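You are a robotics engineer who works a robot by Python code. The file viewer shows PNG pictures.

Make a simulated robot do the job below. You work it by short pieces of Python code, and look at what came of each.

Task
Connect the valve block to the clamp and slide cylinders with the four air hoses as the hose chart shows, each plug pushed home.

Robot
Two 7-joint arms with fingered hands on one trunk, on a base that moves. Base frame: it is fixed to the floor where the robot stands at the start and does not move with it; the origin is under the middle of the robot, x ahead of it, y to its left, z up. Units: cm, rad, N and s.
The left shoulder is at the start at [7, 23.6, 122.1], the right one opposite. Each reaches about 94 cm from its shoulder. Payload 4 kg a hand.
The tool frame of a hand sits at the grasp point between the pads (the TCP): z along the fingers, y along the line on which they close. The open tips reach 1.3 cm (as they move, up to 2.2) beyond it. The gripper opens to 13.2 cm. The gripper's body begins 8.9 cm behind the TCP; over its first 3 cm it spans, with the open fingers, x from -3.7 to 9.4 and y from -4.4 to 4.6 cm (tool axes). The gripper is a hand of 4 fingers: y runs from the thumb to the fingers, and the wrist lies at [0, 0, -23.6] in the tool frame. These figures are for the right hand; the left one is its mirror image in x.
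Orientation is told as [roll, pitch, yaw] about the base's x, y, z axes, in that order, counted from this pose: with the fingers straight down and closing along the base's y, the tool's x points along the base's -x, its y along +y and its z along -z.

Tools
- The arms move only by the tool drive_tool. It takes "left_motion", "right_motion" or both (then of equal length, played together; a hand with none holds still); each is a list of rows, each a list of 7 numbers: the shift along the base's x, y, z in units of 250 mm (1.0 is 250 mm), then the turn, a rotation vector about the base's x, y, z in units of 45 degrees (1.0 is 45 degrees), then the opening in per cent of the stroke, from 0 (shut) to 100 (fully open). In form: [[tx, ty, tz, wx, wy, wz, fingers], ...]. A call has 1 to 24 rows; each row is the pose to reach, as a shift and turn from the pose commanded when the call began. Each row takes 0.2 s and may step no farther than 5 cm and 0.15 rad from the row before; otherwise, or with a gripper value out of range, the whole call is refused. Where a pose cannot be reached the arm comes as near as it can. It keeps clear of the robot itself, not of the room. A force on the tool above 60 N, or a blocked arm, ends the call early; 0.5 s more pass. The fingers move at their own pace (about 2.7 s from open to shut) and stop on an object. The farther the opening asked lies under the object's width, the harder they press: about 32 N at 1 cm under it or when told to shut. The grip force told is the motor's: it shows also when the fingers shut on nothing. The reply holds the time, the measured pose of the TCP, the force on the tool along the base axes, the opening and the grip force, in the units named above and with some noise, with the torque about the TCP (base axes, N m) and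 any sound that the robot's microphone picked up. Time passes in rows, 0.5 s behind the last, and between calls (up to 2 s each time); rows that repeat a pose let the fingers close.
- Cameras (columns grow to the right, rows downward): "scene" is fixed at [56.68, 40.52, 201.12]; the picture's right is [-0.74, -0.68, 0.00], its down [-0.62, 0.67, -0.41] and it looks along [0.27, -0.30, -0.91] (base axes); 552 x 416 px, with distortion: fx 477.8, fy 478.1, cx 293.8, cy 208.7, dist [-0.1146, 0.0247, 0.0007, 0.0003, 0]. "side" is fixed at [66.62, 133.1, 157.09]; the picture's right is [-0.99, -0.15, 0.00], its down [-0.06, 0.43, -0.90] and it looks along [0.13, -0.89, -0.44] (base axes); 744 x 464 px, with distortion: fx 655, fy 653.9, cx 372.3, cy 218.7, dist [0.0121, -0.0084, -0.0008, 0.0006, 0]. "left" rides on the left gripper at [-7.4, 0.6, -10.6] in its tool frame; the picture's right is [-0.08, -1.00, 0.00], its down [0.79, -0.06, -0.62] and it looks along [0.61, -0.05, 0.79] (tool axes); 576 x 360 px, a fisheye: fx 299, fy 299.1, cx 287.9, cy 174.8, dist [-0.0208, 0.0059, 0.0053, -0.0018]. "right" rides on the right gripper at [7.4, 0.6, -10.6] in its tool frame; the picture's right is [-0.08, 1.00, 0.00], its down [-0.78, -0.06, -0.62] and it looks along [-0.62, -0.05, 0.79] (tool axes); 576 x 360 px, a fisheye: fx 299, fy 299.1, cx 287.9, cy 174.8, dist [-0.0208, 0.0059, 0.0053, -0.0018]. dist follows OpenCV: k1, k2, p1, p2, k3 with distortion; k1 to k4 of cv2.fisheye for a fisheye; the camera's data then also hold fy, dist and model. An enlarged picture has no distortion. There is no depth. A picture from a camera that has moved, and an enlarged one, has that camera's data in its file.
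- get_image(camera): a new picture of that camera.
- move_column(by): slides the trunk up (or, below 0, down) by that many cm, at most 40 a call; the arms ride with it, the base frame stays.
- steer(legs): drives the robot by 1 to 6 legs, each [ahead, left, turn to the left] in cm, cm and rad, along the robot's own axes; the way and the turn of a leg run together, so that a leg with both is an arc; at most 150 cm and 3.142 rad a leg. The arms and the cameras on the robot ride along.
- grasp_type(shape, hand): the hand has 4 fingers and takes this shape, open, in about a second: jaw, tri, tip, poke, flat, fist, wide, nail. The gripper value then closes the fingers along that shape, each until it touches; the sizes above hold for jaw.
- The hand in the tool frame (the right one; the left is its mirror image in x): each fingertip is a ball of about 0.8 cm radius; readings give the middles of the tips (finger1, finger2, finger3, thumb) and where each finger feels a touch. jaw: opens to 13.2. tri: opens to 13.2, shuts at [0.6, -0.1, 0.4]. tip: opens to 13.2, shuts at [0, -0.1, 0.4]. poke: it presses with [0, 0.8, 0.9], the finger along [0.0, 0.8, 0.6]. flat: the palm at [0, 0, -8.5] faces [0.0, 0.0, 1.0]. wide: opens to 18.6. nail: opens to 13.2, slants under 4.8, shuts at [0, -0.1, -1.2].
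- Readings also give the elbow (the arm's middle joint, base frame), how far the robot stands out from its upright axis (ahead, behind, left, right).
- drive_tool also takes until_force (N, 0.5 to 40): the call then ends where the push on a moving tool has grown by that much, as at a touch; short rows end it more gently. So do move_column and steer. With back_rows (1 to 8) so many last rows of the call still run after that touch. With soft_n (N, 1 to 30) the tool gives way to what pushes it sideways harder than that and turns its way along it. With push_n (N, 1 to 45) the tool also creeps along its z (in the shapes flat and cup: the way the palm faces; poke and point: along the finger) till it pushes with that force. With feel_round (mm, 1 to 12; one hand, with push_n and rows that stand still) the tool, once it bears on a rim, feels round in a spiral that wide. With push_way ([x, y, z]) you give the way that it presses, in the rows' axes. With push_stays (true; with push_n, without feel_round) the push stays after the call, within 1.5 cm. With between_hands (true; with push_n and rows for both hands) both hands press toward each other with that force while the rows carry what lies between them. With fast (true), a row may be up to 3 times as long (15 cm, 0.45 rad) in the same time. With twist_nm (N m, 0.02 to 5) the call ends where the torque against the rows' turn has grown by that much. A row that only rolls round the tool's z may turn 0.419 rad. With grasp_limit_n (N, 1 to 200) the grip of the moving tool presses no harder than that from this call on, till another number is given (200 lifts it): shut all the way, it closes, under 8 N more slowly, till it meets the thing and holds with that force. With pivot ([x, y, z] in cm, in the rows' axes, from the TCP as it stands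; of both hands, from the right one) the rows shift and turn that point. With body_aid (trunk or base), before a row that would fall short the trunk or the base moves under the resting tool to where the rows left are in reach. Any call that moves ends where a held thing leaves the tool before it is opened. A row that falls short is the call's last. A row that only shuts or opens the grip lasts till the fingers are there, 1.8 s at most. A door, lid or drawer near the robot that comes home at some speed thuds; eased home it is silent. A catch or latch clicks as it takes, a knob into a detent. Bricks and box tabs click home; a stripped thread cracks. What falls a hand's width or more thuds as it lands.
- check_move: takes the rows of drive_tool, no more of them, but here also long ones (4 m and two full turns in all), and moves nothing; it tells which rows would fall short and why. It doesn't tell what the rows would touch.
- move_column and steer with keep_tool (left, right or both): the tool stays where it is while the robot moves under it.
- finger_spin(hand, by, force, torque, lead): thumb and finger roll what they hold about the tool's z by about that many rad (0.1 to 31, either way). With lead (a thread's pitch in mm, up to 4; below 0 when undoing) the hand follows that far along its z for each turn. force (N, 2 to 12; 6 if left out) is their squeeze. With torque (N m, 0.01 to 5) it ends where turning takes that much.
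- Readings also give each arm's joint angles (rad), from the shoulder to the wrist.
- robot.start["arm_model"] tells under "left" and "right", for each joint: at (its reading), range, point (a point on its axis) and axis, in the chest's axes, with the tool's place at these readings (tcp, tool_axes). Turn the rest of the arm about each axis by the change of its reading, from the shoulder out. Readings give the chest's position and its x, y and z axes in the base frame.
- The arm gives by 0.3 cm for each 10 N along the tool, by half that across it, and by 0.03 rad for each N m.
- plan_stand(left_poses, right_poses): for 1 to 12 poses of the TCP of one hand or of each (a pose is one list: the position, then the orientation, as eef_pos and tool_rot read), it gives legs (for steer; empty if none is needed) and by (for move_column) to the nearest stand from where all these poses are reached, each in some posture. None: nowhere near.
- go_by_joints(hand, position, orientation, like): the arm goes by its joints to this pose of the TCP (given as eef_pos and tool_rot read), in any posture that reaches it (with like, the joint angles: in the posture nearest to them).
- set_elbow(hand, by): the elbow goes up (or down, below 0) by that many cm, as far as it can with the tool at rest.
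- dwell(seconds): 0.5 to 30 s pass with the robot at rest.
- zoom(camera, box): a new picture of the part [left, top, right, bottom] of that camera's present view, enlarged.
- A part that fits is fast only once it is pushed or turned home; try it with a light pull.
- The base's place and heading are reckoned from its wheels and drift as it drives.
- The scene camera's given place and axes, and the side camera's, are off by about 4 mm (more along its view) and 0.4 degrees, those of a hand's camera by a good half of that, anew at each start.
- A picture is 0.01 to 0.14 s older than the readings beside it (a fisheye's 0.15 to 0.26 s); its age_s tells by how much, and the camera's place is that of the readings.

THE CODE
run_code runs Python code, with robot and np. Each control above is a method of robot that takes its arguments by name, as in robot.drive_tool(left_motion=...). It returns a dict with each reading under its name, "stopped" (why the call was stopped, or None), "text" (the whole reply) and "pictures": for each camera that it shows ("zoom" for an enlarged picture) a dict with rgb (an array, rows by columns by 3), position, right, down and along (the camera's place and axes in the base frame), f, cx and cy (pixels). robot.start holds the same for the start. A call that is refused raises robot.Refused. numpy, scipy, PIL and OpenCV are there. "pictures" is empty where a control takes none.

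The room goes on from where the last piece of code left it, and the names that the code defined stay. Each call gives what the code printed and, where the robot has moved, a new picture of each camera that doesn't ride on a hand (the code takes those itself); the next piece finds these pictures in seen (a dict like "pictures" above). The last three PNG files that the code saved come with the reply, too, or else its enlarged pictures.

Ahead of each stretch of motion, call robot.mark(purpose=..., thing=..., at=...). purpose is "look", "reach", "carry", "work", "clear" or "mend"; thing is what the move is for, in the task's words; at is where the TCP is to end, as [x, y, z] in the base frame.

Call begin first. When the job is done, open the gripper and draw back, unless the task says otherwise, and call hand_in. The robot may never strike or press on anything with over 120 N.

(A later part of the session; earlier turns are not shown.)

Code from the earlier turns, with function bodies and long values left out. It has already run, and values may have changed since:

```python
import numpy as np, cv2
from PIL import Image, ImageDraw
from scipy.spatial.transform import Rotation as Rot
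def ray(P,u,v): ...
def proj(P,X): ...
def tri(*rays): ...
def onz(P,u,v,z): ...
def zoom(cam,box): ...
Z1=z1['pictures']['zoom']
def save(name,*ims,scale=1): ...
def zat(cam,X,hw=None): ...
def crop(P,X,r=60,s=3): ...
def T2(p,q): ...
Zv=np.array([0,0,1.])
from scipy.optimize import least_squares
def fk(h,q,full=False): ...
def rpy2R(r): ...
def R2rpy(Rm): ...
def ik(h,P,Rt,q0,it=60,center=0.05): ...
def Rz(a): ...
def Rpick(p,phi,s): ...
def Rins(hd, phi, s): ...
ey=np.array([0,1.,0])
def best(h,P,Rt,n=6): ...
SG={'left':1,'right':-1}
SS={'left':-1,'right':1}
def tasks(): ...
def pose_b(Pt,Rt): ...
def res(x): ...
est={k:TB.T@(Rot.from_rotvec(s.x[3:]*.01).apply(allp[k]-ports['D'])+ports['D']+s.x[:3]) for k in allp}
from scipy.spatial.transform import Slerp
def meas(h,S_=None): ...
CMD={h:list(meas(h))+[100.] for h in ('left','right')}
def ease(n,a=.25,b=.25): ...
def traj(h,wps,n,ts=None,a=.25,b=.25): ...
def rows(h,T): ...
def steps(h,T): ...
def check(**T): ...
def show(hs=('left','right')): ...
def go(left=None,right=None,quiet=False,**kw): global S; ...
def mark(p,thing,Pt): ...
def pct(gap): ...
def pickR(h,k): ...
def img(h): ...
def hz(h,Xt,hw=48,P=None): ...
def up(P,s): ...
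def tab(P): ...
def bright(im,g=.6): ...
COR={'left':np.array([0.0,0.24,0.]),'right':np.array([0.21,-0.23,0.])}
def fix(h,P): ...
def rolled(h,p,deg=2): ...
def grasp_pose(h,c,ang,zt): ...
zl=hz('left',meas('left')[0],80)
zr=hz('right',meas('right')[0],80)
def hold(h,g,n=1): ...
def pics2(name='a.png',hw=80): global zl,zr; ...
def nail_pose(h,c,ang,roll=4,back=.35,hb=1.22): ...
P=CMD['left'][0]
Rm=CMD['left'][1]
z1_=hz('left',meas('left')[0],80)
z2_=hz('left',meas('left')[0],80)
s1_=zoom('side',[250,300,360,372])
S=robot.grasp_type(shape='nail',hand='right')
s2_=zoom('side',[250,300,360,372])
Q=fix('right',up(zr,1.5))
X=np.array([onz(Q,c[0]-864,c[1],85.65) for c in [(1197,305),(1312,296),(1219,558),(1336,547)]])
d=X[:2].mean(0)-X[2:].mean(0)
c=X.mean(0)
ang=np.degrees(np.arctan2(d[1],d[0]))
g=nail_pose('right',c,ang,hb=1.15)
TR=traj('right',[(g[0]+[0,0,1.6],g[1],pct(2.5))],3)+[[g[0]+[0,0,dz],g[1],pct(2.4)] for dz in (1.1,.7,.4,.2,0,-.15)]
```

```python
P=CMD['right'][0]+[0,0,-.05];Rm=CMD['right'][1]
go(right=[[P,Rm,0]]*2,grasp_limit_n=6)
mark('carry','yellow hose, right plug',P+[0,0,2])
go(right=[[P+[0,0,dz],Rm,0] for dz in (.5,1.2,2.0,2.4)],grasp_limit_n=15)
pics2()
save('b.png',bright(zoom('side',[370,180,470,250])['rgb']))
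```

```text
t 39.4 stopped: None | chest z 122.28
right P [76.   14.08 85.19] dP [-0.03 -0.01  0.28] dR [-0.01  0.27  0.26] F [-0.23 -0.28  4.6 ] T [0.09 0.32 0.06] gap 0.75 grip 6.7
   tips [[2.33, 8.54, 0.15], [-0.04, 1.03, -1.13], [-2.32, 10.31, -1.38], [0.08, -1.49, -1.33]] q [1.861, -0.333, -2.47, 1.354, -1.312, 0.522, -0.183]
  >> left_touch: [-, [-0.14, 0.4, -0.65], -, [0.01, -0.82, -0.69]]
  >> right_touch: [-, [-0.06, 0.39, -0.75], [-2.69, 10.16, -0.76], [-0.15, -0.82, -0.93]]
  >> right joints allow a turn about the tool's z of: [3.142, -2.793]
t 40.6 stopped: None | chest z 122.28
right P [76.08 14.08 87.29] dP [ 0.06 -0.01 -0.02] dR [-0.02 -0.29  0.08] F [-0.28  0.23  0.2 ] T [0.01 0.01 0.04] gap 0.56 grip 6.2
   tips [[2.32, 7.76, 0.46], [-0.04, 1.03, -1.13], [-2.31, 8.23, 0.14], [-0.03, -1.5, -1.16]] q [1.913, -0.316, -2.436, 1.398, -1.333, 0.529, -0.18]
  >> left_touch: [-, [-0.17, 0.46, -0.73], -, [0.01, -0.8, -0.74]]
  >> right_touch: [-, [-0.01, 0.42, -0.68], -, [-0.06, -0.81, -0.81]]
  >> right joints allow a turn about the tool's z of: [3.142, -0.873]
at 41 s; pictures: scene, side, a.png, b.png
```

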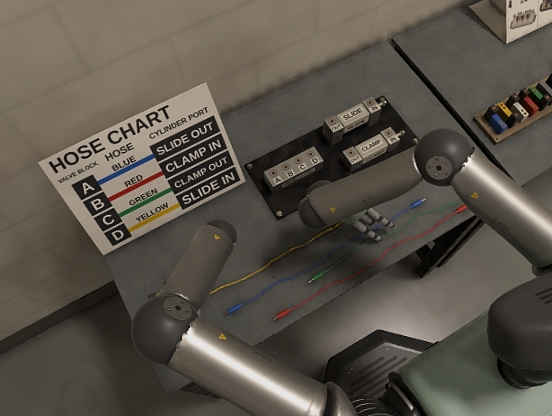

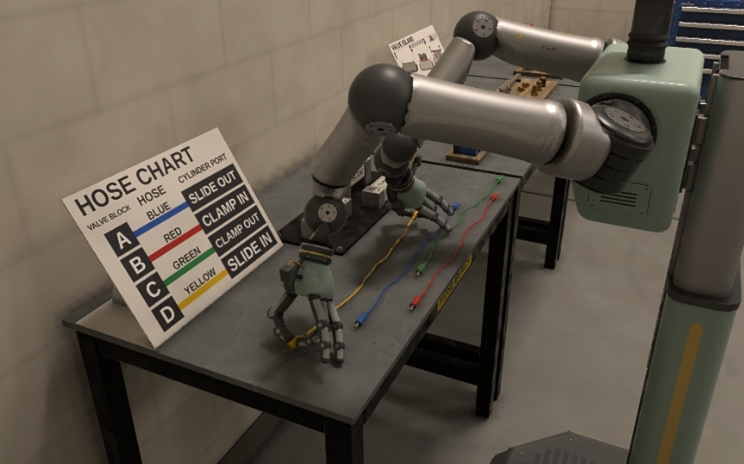

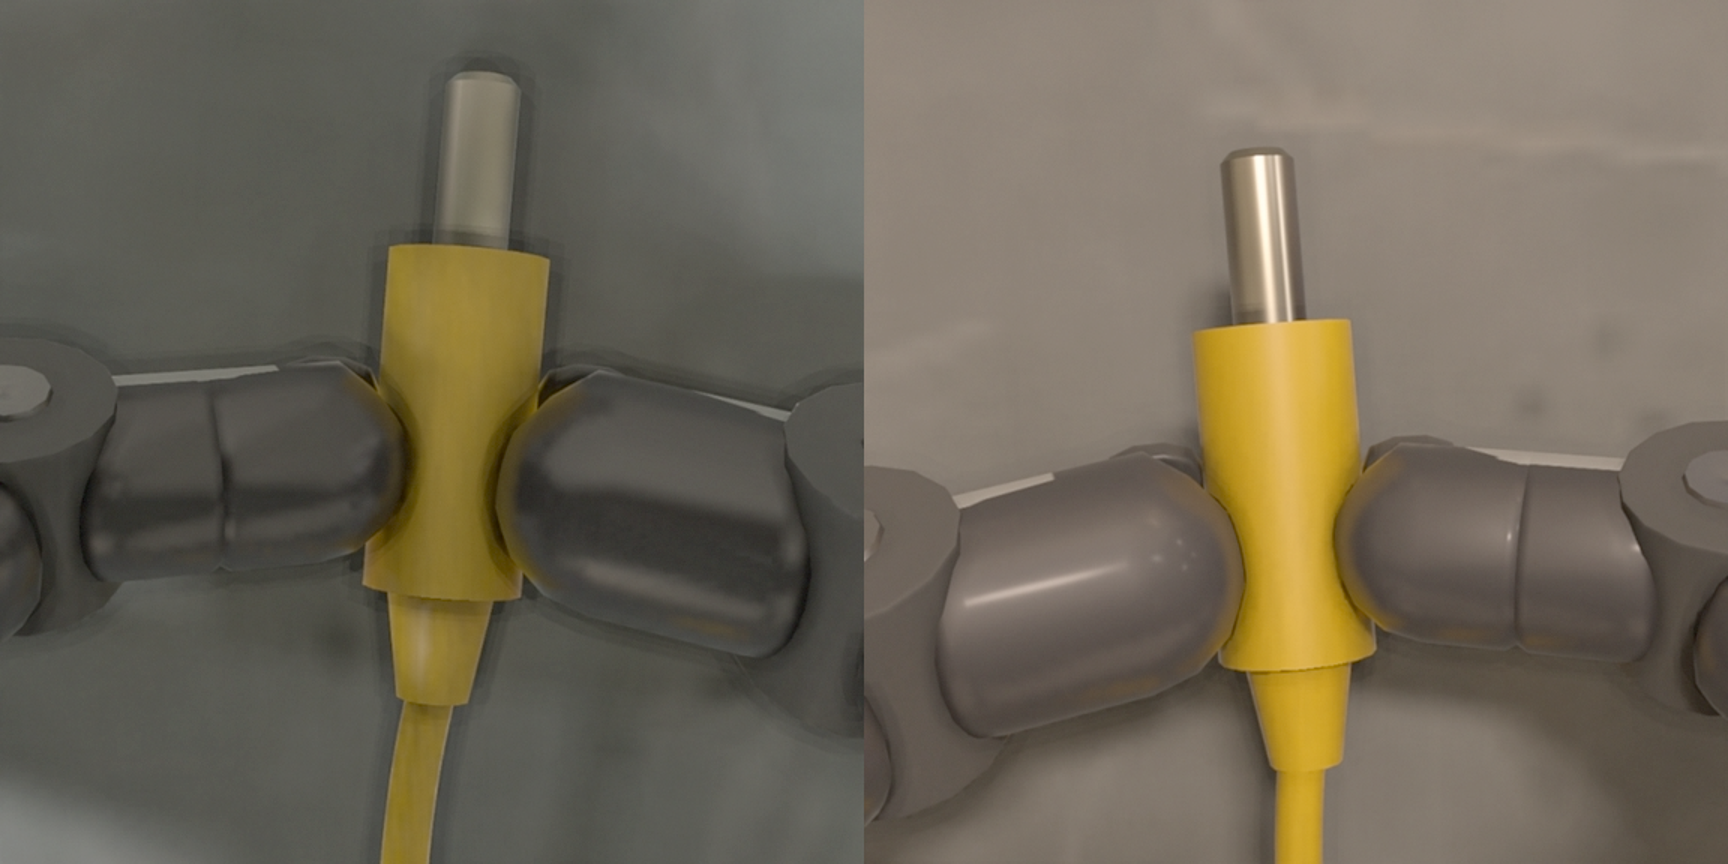

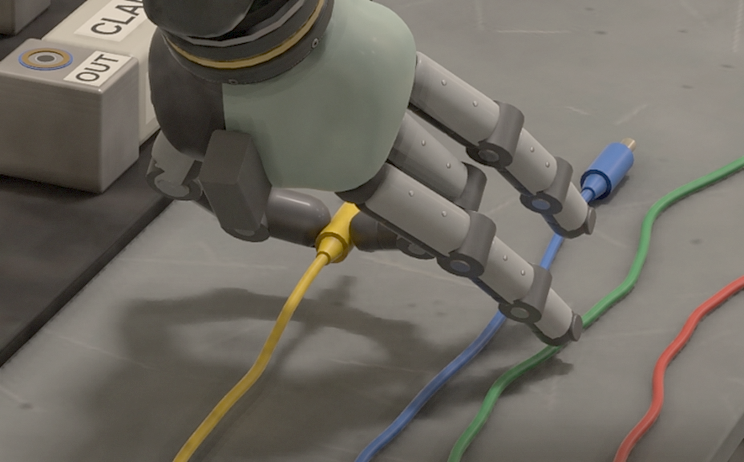

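```python
from scipy.ndimage import map_coordinates,gaussian_filter
DIM=dict(rb=.65,lb=2.75,rp=.29,lp=1.36,lc=.85,rc0=.45,rc1=.31)
def frame(p):
    a=np.cross(p,[0.3,0.5,0.8]);a/=np.linalg.norm(a);return a,np.cross(p,a)
def plug_pts(F,p,cam,D,occ=(0.95,2.65),parts=('bar','pin','rear')):
    # F: centre of the barrel's front face; p: unit towards pin. returns contour points and tangents
    v=cam-F;vp=v-(v@p)*p;dist=np.linalg.norm(vp);n=vp/dist;s=np.cross(p,n);out=[]
    def side(r,ts):
        c=r/dist;sn=np.sqrt(1-c*c)
        for sg in (1,-1):
            for t in ts: out.append((F+t*p+r*(c*n+sg*sn*s),p))
    def arc(t,r,near,th):
        for a in th:
            e=(np.cos(a)*n*(1 if near else -1)+np.sin(a)*s);tg=(-np.sin(a)*n*(1 if near else -1)+np.cos(a)*s)
            out.append((F+t*p+r*e,tg))
    ts=[-t for t in np.linspace(.1,D['lb']-.06,28) if not (occ and occ[0]<t<occ[1])]
    side(D['rb'],ts)
    arc(0,D['rb'],True,np.linspace(-1.25,1.25,17))
    if 'rear' in parts: arc(-D['lb'],D['rb'],True,np.linspace(-1.0,1.0,13))
    if 'pin' in parts:
        side(D['rp'],np.linspace(.25,D['lp']-.15,10))
    return np.array([o[0] for o in out]),np.array([o[1] for o in out])
def edges(Q,X,Tg,rng_,sig=1.0):
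    im=gaussian_filter((Q['rgb']/255.)**.7,(sig,sig,0))
    uv=proj(Q,X);t=proj(Q,X+.01*Tg)-uv;t/=np.linalg.norm(t,axis=1,keepdims=True);nn=np.stack([-t[:,1],t[:,0]],1)
    ds=np.arange(-rng_,rng_+.01,.25);pts=uv[:,None]+nn[:,None]*ds[None,:,None]
    prof=0
    for k in (-1.5,0,1.5):
        pp=pts+k*t[:,None]
        prof=prof+np.stack([map_coordinates(im[...,c],[pp[...,1],pp[...,0]],order=1,mode='nearest') for c in range(3)],-1)/3
    g=np.linalg.norm(np.gradient(prof,axis=1),axis=2);g2=g*np.exp(-.5*(ds/(rng_*.9))**2)
    i=g2.argmax(1);off=np.zeros(len(X))
    for j in range(len(X)):
        a,b=max(i[j]-4,0),min(i[j]+5,len(ds));w=np.maximum(g[j,a:b]-.6*g[j,i[j]],0)+1e-12;off[j]=(w*ds[a:b]).sum()/w.sum()
    H,W=im.shape[:2];ok=(uv[:,0]>3)&(uv[:,0]<W-3)&(uv[:,1]>3)&(uv[:,1]<H-3)
    return uv+nn*off[:,None],nn,g[np.arange(len(X)),i]*ok
def fit_plug(Q,F,p,occ=(0.95,2.65),D=None,rs=(16,10,5,3,2),free=None,parts=('bar','pin','rear'),flat=False):
    D=dict(D or DIM);F=np.array(F,float);p=np.array(p,float);p/=np.linalg.norm(p)
    for it,r_ in enumerate(rs):
        X,Tg=plug_pts(F,p,Q['position'],D,occ,parts);E,nn,w=edges(Q,X,Tg,r_);w=np.clip(w/np.median(w),0,1)
        v=F-Q['position'];v/=np.linalg.norm(v);a=np.cross(p,v);a/=np.linalg.norm(a);b=np.cross(a,p)
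        def mk(x):
            D2=dict(D)
            for i,k in enumerate(free or []): D2[k]=D[k]+x[5+i]
            q=p+x[3]*a+x[4]*b;return F+x[:3],q/np.linalg.norm(q),D2
        def f(x):
            F2,q,D2=mk(x);X2,_=plug_pts(F2,q,Q['position'],D2,occ,parts)
            pri=[x[4]*(60 if it<1 else 5),(x[:3]@v)*(6 if it<1 else .3)]
            if flat: pri+=[1e3*(F2[2]-flat),1e4*q[2]]
            return np.r_[((proj(Q,X2)-E)*nn).sum(1)*w,pri]
        s=least_squares(f,np.zeros(5+len(free or [])),loss='soft_l1' if not flat else 'linear',f_scale=max(.3,r_/8));F,p,D=mk(s.x)
    return F,p,D,float(np.median(np.abs(s.fun[:len(E)])))
def draw_plug(Q,F,p,D=None,occ=(0.95,2.65),s=1.5,extra=()):
    D=D or DIM;Q2=up(Q,s);im=Image.fromarray(bright(Q2['rgb']));d=ImageDraw.Draw(im)
    X,_=plug_pts(F,p,Q['position'],D,occ)
    for u,v in proj(Q2,np.vstack([X,F+p*D['lp']]+list(extra))): d.ellipse([u-1.2,v-1.2,u+1.2,v+1.2],fill=(255,0,255))
    return np.array(im)
HELD={}
ims=[]
for h,z,uv in (('left',zl,(469,253)),('right',zr,(1273-864,326))):
    Q=fix(h,z);P,Rm=meas(h);p0=Rm@np.array([SS[h]*np.cos(np.radians(35)),0,np.sin(np.radians(35))])
    o,d=ray(Q,uv[0]/1.5,uv[1]/1.5);F0=o+d*12.4
    F,p,D,e=fit_plug(Q,F0,p0);HELD[h]=(Rm.T@(F-P),Rm.T@p)
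    print(h,F,p*100,e,'tool',HELD[h][0],HELD[h][1]*100,'phi',np.degrees(np.arctan2(HELD[h][1][2],abs(HELD[h][1][0]))),'dist',np.linalg.norm(F-o))
    ims.append(draw_plug(Q,F,p))
save('a.png',np.hstack(ims))
# block corners from the first scene zoom (fixed-camera frame, table axes)
Zt=tab(Z1)
for n,z,cs in (('valve',91.0,[(68,256),(91,295),(241,222),(213,182)]),('slide',93.6,[(240,103),(266,145),(293,132),(352,48),(403,70),(381,36)]),('clamp',91.0,[(293,195),(321,238),(348,222),(404,138),(460,163),(435,125)]),('plate',86.6,[(12,237),(105,393),(524,168),(416,34)])):
    print(n,[onz(Zt,*c,z)[:2].round(1).tolist() for c in cs])
```

```text
left [76.58 71.02 87.17] [ 8.84 99.6   1.37] 0.18601249032321623 tool [-1.22 -0.22  0.46] [-82.99  -2.18  55.75] phi 33.893496224556195 dist 12.77229837606783
right [76.07 12.95 87.61] [  5.82 -99.8    2.4 ] 0.1788141693595282 tool [1.11 0.07 0.39] [83.29 -2.03 55.3 ] phi 33.58277856882269 dist 12.844317641739993
valve [[97.5, 32.5], [92.9, 32.6], [92.5, 17.0], [97.5, 17.0]]
slide [[102.3, 11.3], [97.1, 11.6], [97.1, 8.7], [102.2, -1.3], [97.7, -4.1], [102.0, -4.5]]
clamp [[92.6, 11.3], [87.4, 11.5], [87.6, 8.5], [92.5, -1.2], [87.6, -4.2], [92.3, -4.6]]
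plate [[104.2, 35.2], [85.6, 35.4], [85.8, -11.6], [104.3, -11.6]]
at 41 s; pictures: a.png
```

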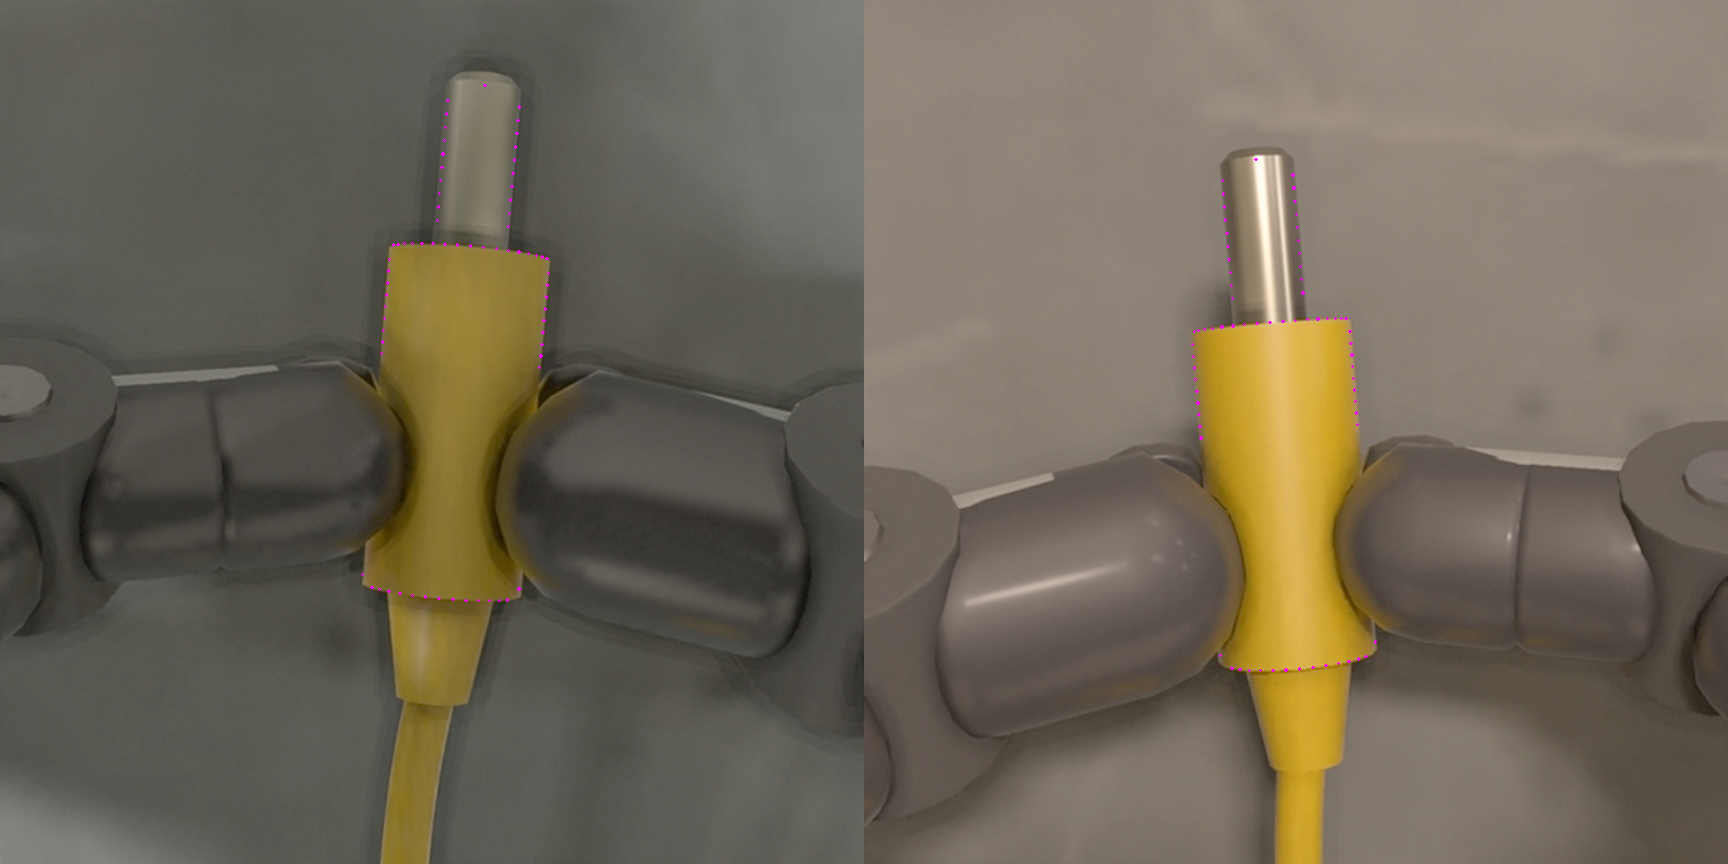

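```python
DIM.update(rp=.30,lp=1.42)
PORT={k:est[k]+np.array([-.35,.2,0]) for k in ('A','B','C','D','SO','SI','CO','CI')}
for k in PORT: PORT[k][2]=92.6 if k[0]=='S' else 90.1
def Rvert(h,yaw):
    F,p=HELD[h];sg=SG[h];hd=Rz(sg*yaw)@(-sg*ey)
    zt=np.array([0,0,1.]);a=zt-(zt@p)*p;a/=np.linalg.norm(a)
    return np.stack([-Zv,hd,np.cross(-Zv,hd)],1)@np.stack([p,a,np.cross(p,a)],1).T
def at_face(h,X,yaw,g=0.):
    Rm=Rvert(h,yaw);return [np.array(X,float)-Rm@HELD[h][0],Rm,g]
def mixR(A,B,t): return Slerp([0,1],Rot.from_matrix([A,B]))(t).as_matrix()
eL=at_face('left',[96,20.5,107],30);eR=at_face('right',[98,-2,108],30)
cl,cr=CMD['left'],CMD['right']
TL=traj('left',[(cl[0]+[0,-5,6],mixR(cl[1],eL[1],.1),0),([83,41,104],mixR(cl[1],eL[1],.55),0),eL],24,ts=[.16,.58,1])
TR=traj('right',[(cr[0]+[0,0,6],mixR(cr[1],eR[1],.1),0),([83,6,105],mixR(cr[1],eR[1],.55),0),eR],24,ts=[.16,.58,1])
print([round(np.linalg.norm(a[0]-b[0])) for a,b in zip(TL,TR)])
check(left=TL,right=TR)
```

```text
[55, 55, 54, 53, 52, 50, 48, 46, 44, 42, 40, 38, 36, 34, 32, 30, 29, 27, 25, 24, 23, 23, 22, 22]
left steps (np.float64(3.91), 0.101)
right steps (np.float64(2.41), 0.101)
every row is in reach
left fingertips at the last pose, as now bent (base frame): [[89.9, -9.9, 106.3], [96.6, -8.4, 108.8], [90.6, -12.3, 110.1], [99.0, -7.6, 108.9]]
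right fingertips at the last pose, as now bent (base frame): [[87.5, -25.5, 107.2], [92.1, -30.5, 109.8], [88.9, -23.6, 111.2], [93.7, -32.4, 109.8]]
at 41 s; pictures: scene, side
```

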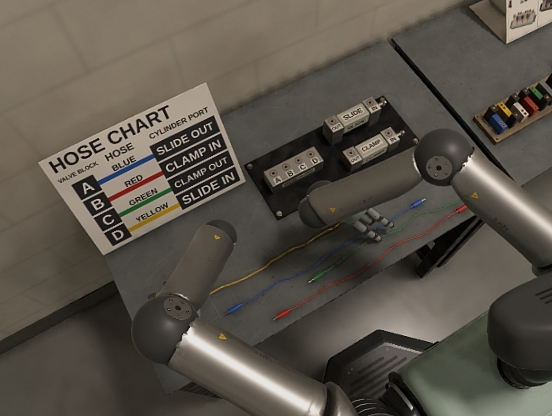

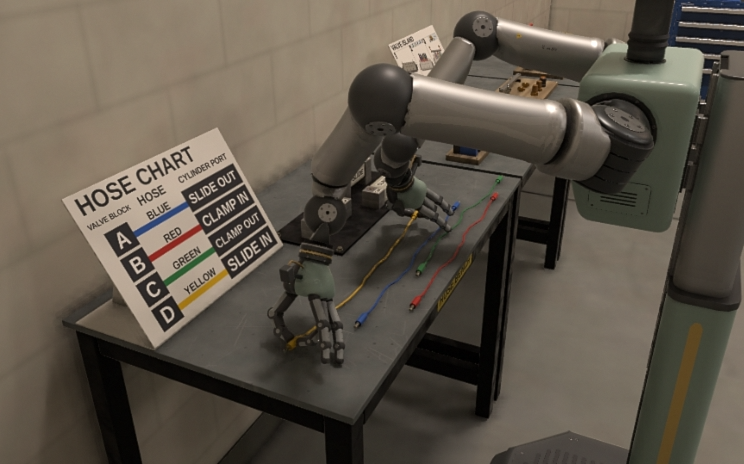

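```python
mark('carry','yellow hose',eL[0])
go(TL,TR)
L=img('left');R=img('right');save('a.png',bright(L['rgb']),bright(R['rgb']),scale=1.5)
save('b.png',zoom('side',[230,70,480,260]),zoom('scene',[230,40,450,230]))
def refit(h,verbose=True,z=None):
    P,Rm=meas(h);F0=P+Rm@HELD[h][0];p0=Rm@HELD[h][1]
    z=z or hz(h,F0-.7*p0,80);Q=fix(h,z);F,p,D,e=fit_plug(Q,F0,p0);HELD[h]=(Rm.T@(F-P),Rm.T@p)
    if verbose: print(h,'F',F,'p%',p*100,'res',round(e,2),'tool',HELD[h][0],HELD[h][1]*100,'phi',np.degrees(np.arctan2(HELD[h][1][2],abs(HELD[h][1][0]))).round(1))
    return Q,F,p
o=[refit(h) for h in ('left','right')];save('c.png',np.hstack([draw_plug(*x) for x in o]))
```

```text
t 46.5 stopped: None | chest z 122.32
left P [ 96.08  20.23 108.29] dP [0.09 0.08 0.02] dR [0.22 0.29 0.21] F [-0.01 -0.32  0.  ] T [-0.01 -0.   -0.01] gap 0.48 grip 6.9
   tips [[-2.37, 7.67, 0.36], [-0.02, 1.04, -1.09], [2.35, 7.68, 0.36], [-0.08, -1.47, -1.13]] q [1.763, 0.576, -1.752, 1.555, -0.508, 0.147, 0.122]
right P [ 98.3   -1.83 109.29] dP [ 0.07 -0.02  0.15] dR [ 0.21 -0.16 -0.13] F [-0.46  0.49 -1.  ] T [0.02 0.02 0.02] gap 0.55 grip 7.3
   tips [[2.32, 7.76, 0.46], [0.05, 1.0, -0.98], [-2.39, 7.73, 0.47], [-0.03, -1.5, -1.16]] q [1.89, 0.948, -1.958, 1.332, -0.508, 0.689, -0.201]
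  >> left_touch: [-, [-0.09, 0.41, -0.58], -, [-0.05, -0.83, -0.56]]
  >> right_touch: [-, [-0.05, 0.42, -0.6], -, [0.1, -0.76, -0.69]]
  >> left joints allow a turn about the tool's z of: [3.491, -3.316]
  >> right joints allow a turn about the tool's z of: [3.665, -3.142]
left F [ 96.18  20.42 106.95] p% [ -2.58   4.1  -99.88] res 0.06 tool [-1.17 -0.22  0.65] [-85.29  -2.32  52.16] phi 31.5
right F [ 98.18  -1.98 108.27] p% [ -4.58  -5.13 -99.76] res 0.12 tool [0.96 0.   0.4 ] [87.08 -0.68 49.16] phi 29.4
at 47 s; pictures: scene, side, a.png, b.png, c.png
```

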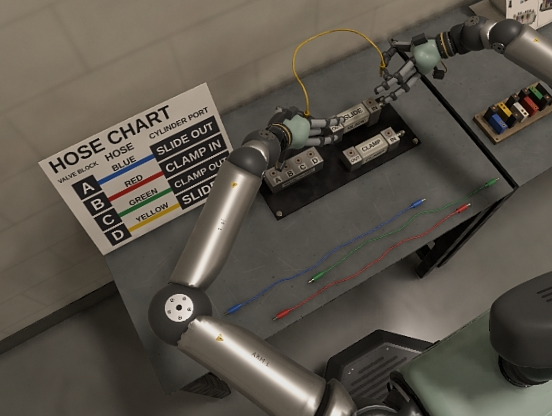

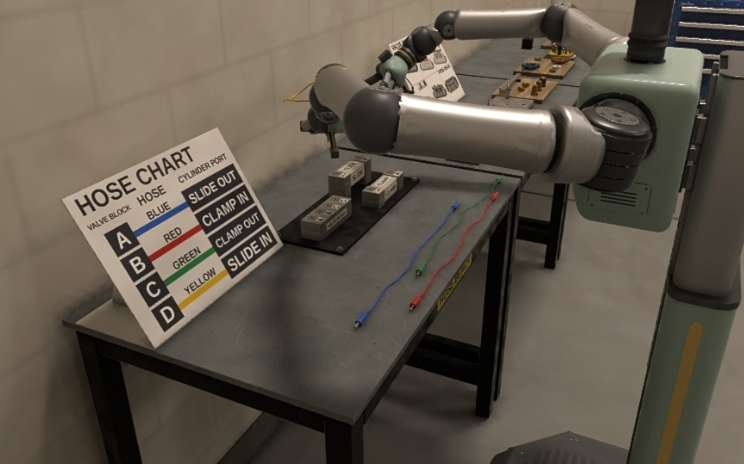

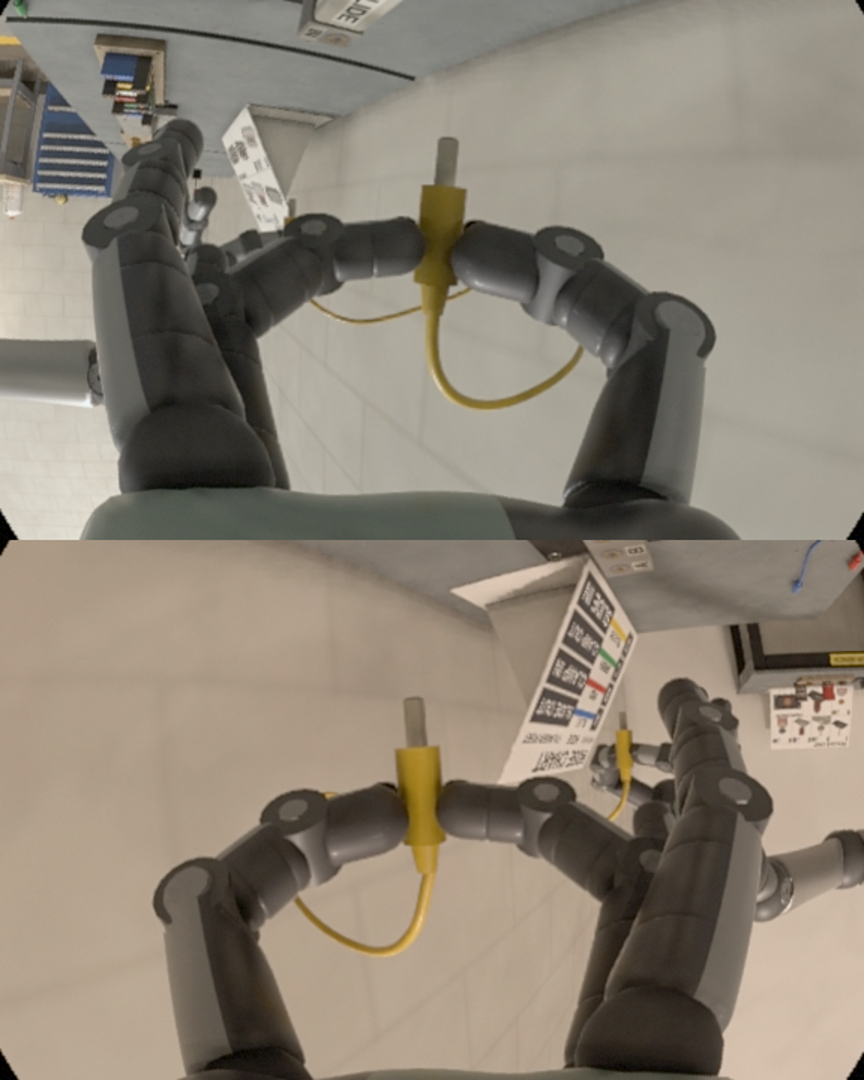

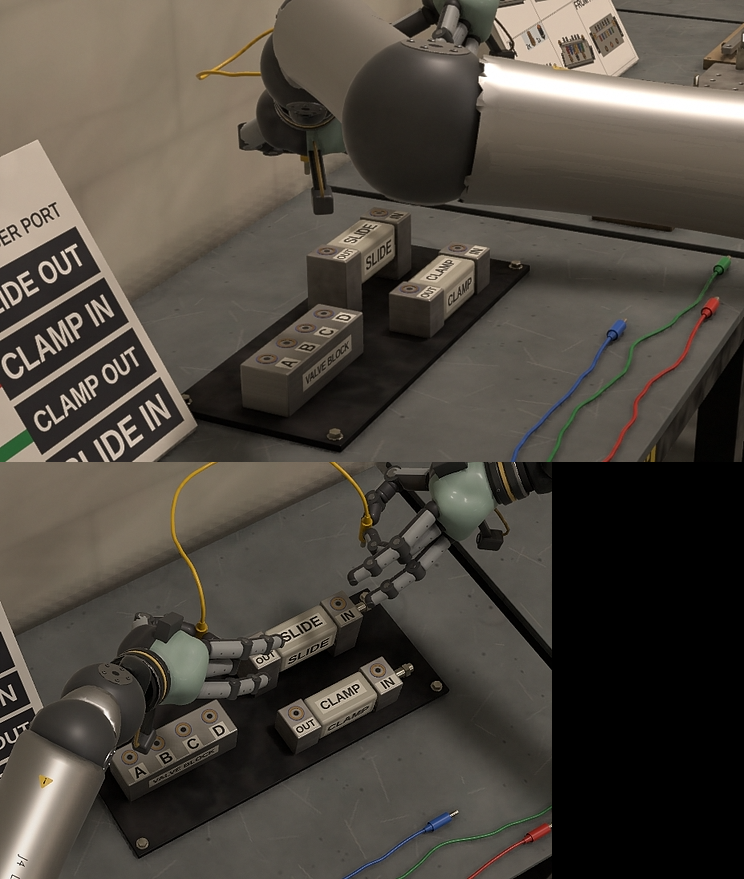

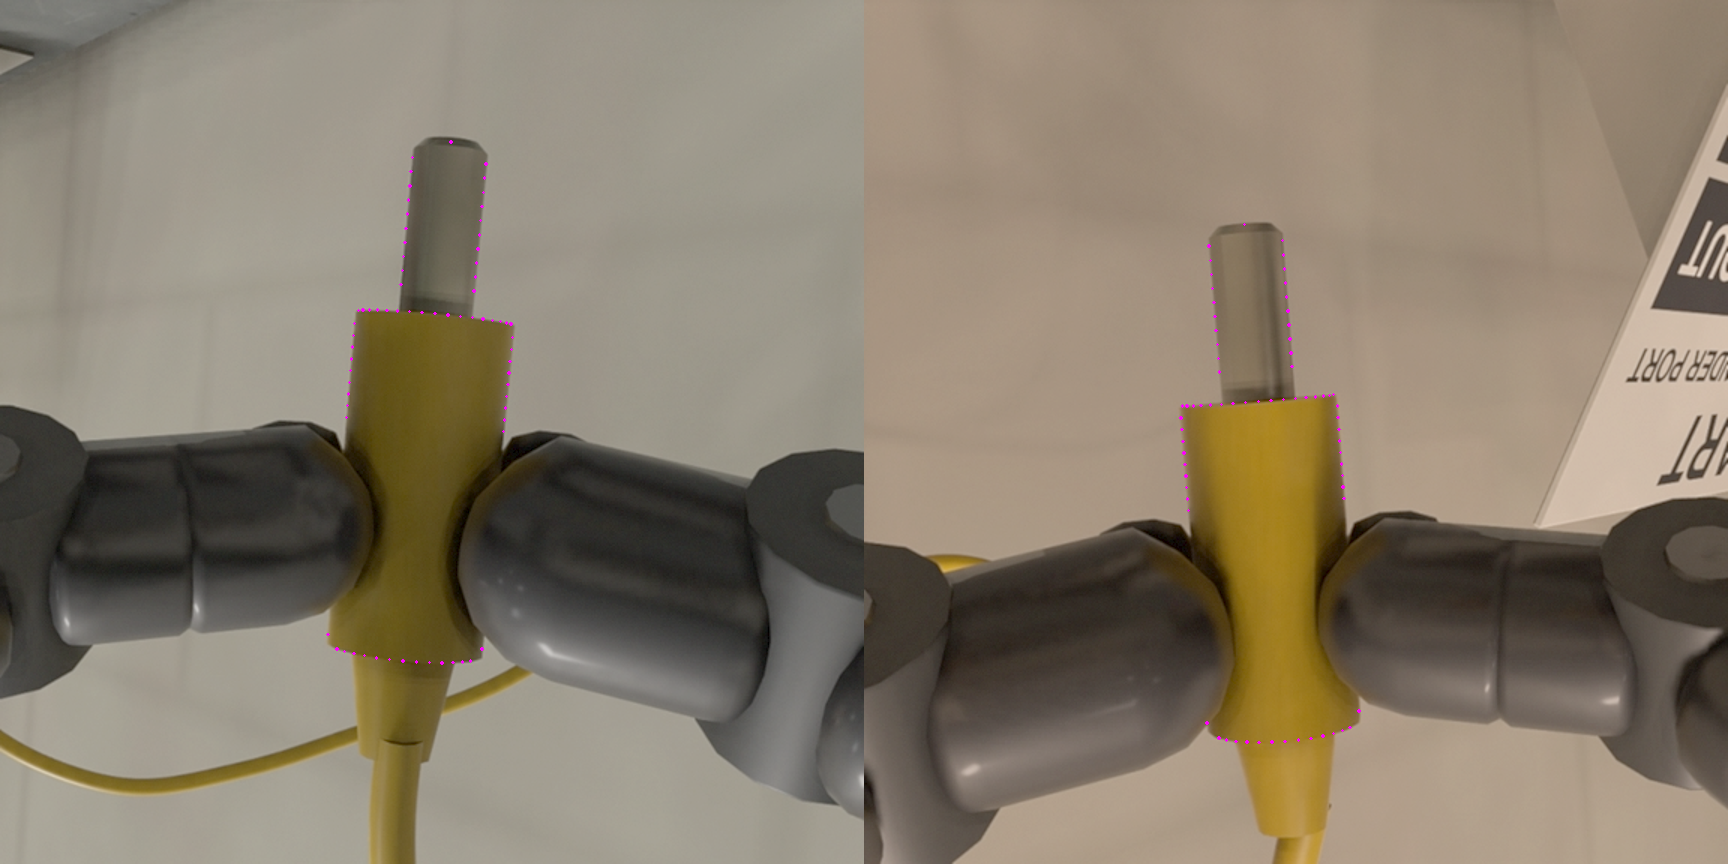

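```python
eL=at_face('left',PORT['D']+[0,0,5.3],30);eR=at_face('right',PORT['SI']+[0,0,5.3],30)
mark('carry','yellow hose',eL[0])
go(traj('left',[eL],7),traj('right',[eR],7))
o=[refit(h) for h in ('left','right')]
zpL=fix('left',hz('left',PORT['D'],60));zpR=fix('right',hz('right',PORT['SI'],60))
def dots(Q,Xs,s=1.5):
    Q2=up(Q,s);im=Image.fromarray(bright(Q2['rgb']));d=ImageDraw.Draw(im)
    for X in Xs:
        u,v=proj(Q2,X);d.ellipse([u-2,v-2,u+2,v+2],fill=(255,0,255))
    return np.array(im)
save('a.png',np.hstack([dots(zpL,[PORT['D']]),dots(zpR,[PORT['SI']])]))
L=img('left');R=img('right');save('b.png',bright(L['rgb']),bright(R['rgb']),scale=1.5)
```

```text
t 48.4 stopped: None | chest z 122.61
left P [95.52 19.18 96.63] dP [ 0.05  0.08 -0.11] dR [0.4  0.06 0.44] F [ 0.82 -0.27 -0.2 ] T [0.   0.   0.06] gap 0.48 grip 6.8
   tips [[-2.37, 7.67, 0.36], [-0.02, 1.04, -1.09], [2.35, 7.68, 0.36], [-0.08, -1.47, -1.13]] q [1.548, 0.555, -1.831, 1.531, -0.279, 0.044, -0.016]
right P [100.37  -2.52  98.97] dP [ 0.06 -0.07  0.04] dR [-0.01 -0.15 -0.12] F [0.6  1.12 0.  ] T [ 0.01 -0.02 -0.02] gap 0.55 grip 6.9
   tips [[2.32, 7.76, 0.46], [0.05, 1.0, -0.98], [-2.39, 7.73, 0.47], [-0.03, -1.5, -1.16]] q [1.607, 0.901, -1.916, 1.185, -0.272, 0.712, -0.278]
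  >> left_touch: [-, [-0.06, 0.36, -0.61], -, [-0.01, -0.7, -0.59]]
  >> right_touch: [-, [-0.12, 0.4, -0.56], -, [0.02, -0.72, -0.75]]
  >> left joints allow a turn about the tool's z of: [3.316, -4.189]
  >> right joints allow a turn about the tool's z of: [4.189, -3.142]
left F [95.77 19.27 95.43] p% [   0.02    0.51 -100.  ] res 0.05 tool [-0.99 -0.28  0.67] [-85.17  -2.34  52.35] phi 31.6
right F [100.52  -2.65  97.98] p% [   0.22    0.02 -100.  ] res 0.08 tool [ 0.88 -0.2   0.45] [87.07 -0.62 49.18] phi 29.5
at 49 s; pictures: scene, side, a.png, b.png
```

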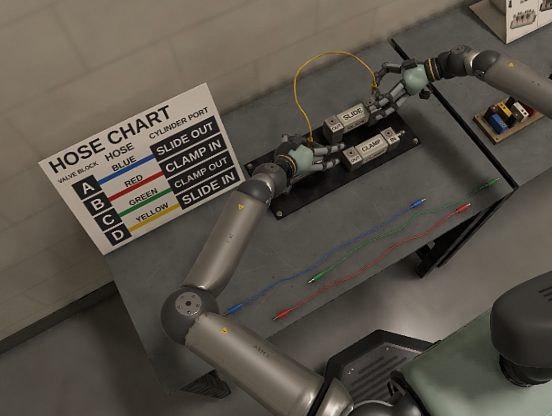

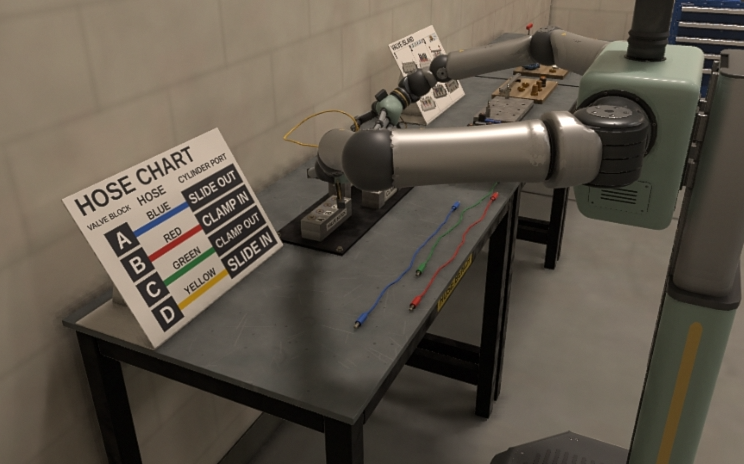

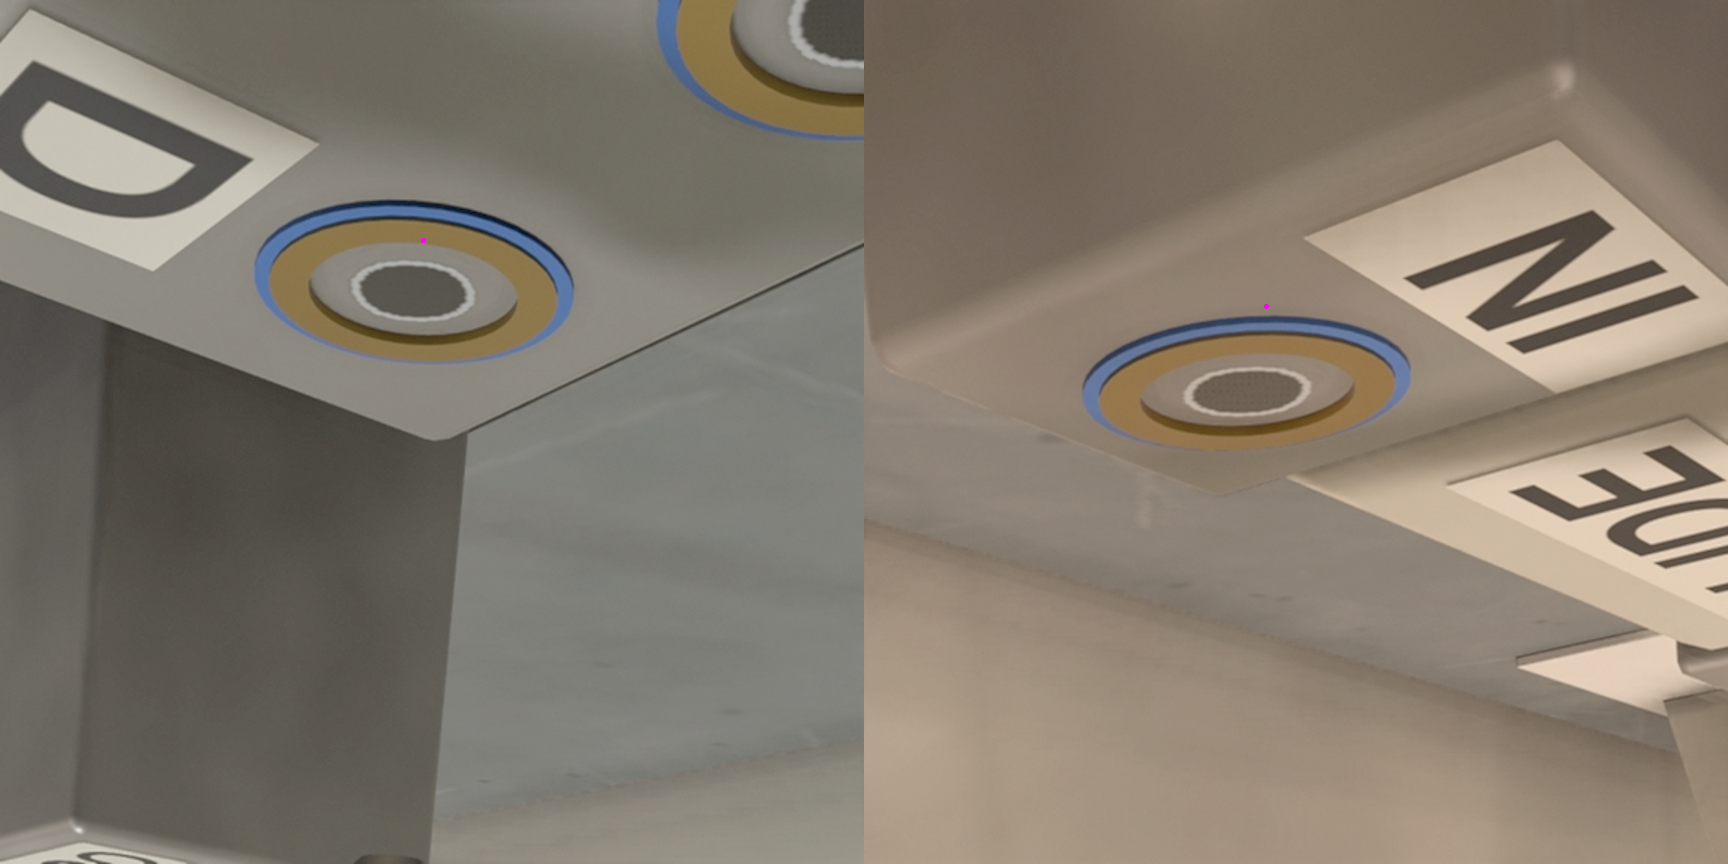

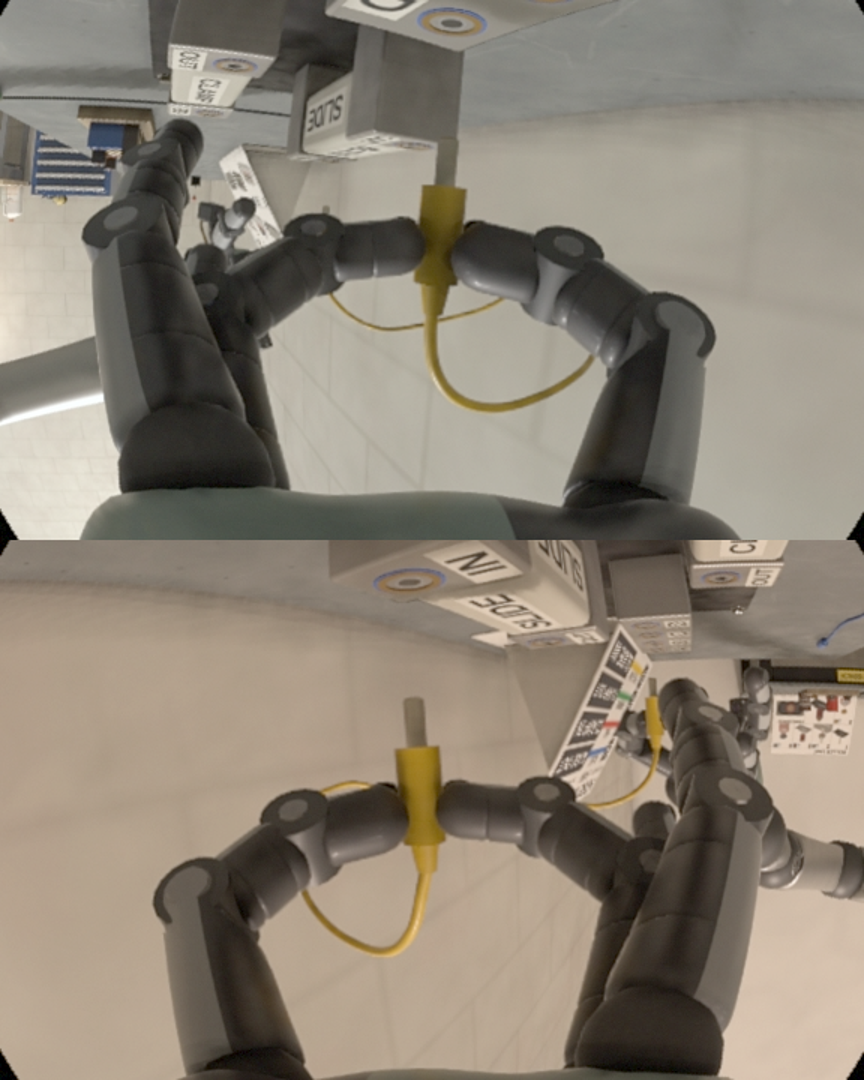

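```python
MOUNT={}
for h in ('left','right'):
    P0=robot.start['pictures'][h];Rt=rpy2R(robot.start[h+'_tool_rot']);Rc=np.stack([P0['right'],P0['down'],P0['along']],1)
    MOUNT[h]=(Rt.T@(P0['position']-np.array(robot.start[h+'_eef_pos'])),Rot.from_matrix(Rt.T@Rc).as_matrix());print(h,MOUNT[h][0])
STILL={}
def still(h,n=8):
    Ps=[tab(img(h)) for i in range(n)]
    c=np.mean([p['position'] for p in Ps],0);Rc=Rot.from_matrix([np.stack([p['right'],p['down'],p['along']],1) for p in Ps]).mean().as_matrix()
    Rt=Rc@MOUNT[h][1].T;STILL[h]=dict(c=c,Rc=Rc,R=Rt,P=c-Rt@MOUNT[h][0],full=Ps[-1],sd=np.std([p['position'] for p in Ps],0))
    return STILL[h]
def setpose(h,P):
    s=STILL[h];Q=dict(P);Q['right'],Q['down'],Q['along']=s['Rc'].T;Q['position']=s['c']+s['Rc']@COR[h];return Q
def view(h,X,hw=60):
    F=setpose(h,STILL[h]['full']);u,v=proj(F,X);hh=hw*360/576
    u=np.clip(u,hw,576-hw);v=np.clip(v,hh,360-hh)
    return setpose(h,zoom(h,[u-hw,v-hh,u+hw,v+hh]))
def refit(h,verbose=True,occ=(0.95,2.65),parts=('bar','pin','rear')):
    P,Rm=STILL[h]['P'],STILL[h]['R'];F0=P+Rm@HELD[h][0];p0=Rm@HELD[h][1]
    Q=view(h,F0-.7*p0,80);F,p,D,e=fit_plug(Q,F0,p0,occ=occ,parts=parts);HELD[h]=(Rm.T@(F-P),Rm.T@p)
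    if verbose: print(h,'F',F,'p%',p*100,'res',round(e,2),'tool',HELD[h][0],HELD[h][1]*100,'phi',np.degrees(np.arctan2(HELD[h][1][2],abs(HELD[h][1][0]))).round(1))
    return Q,F,p
RO=.95
def orange_mask(Q):
    hsv=cv2.cvtColor(cv2.GaussianBlur(Q['rgb'],(3,3),0),cv2.COLOR_RGB2HSV).astype(int)
    return (hsv[...,0]>9)&(hsv[...,0]<26)&(hsv[...,1]>120)&(hsv[...,2]>35)
def fit_port(Q,X0,r=None,skip=None):
    r=r or RO;X=np.array(X0,float);th=np.linspace(0,2*np.pi,90,endpoint=False)
    e=np.stack([np.cos(th),np.sin(th),0*th],1);Tg=np.stack([-np.sin(th),np.cos(th),0*th],1)
    n,lab,st,ce=cv2.connectedComponentsWithStats(orange_mask(Q).astype(np.uint8));uv=proj(Q,X)
    wpx=np.ptp(proj(Q,X+r*e)[:,0])
    cand=[i for i in range(1,n) if .7*wpx<st[i,2]<1.3*wpx]
    if cand:
        i=min(cand,key=lambda i:np.hypot(st[i,0]+st[i,2]/2-uv[0],st[i,1]+st[i,3]/2-uv[1]))
        o,d=ray(Q,st[i,0]+st[i,2]/2,st[i,1]+st[i,3]/2);X=o+d*np.linalg.norm(X-o)*wpx/st[i,2]
    im=Q['rgb'].astype(float);Q2=dict(Q);ch=np.clip(128+1.2*(im[...,0]-im[...,2]),0,255);Q2['rgb']=np.stack([ch]*3,-1)
    for r_ in (8,5,3,2):
        E,nn,w=edges(Q2,X+r*e,Tg,r_);w=np.clip(w/np.median(w),0,1)
        s=least_squares(lambda x:((proj(Q,x+r*e)-E)*nn).sum(1)*w,X,loss='soft_l1',f_scale=.3);X=s.x
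    return X,float(np.median(np.abs(s.fun))),X+r*e
def look(h,k,name=None):
    s=still(h);Qp,F,p=refit(h);Q=view(h,PORT[k]+[0,0,.2],60);X,e,ring=fit_port(Q,PORT[k]+[0,0,.2])
    tip=F+p*DIM['lp'];print('  ',k,'port',X,'res',round(e,2),'| port-tip',X-tip,'| tool',s['P'],'cmd',CMD[h][0],'sd',s['sd'])
    LOOK.setdefault((h,k),[]).append((Q,X,ring))
    return X,F,p,dots(Q,ring[::3]),draw_plug(Qp,F,p)
LOOK={}
oL=look('left','D');oR=look('right','SI')
save('a.png',np.hstack([oL[3],oR[3]]))
```

```text
left [ -7.39   0.56 -10.69]
right [  7.38   0.49 -10.7 ]
left F [95.77 19.25 95.43] p% [  -0.03    0.54 -100.  ] res 0.06 tool [-1.14 -0.3   0.4 ] [-85.23  -2.23  52.25] phi 31.5
   D port [95.6  19.17 90.41] res 0.24 | port-tip [-0.18 -0.09 -3.6 ] | tool [95.67 18.88 96.62] cmd [95.47 19.1  96.74] sd [0. 0. 0.]
right F [100.52  -2.66  97.98] p% [   0.08   -0.15 -100.  ] res 0.08 tool [ 1.  -0.2  0.4] [87.09 -0.6  49.14] phi 29.4
   SI port [100.31  -2.73  93.16] res 0.25 | port-tip [-0.21 -0.08 -3.41] | tool [100.42  -2.44  99.05] cmd [100.3   -2.45  98.93] sd [0. 0. 0.]
at 49 s; pictures: a.png
```

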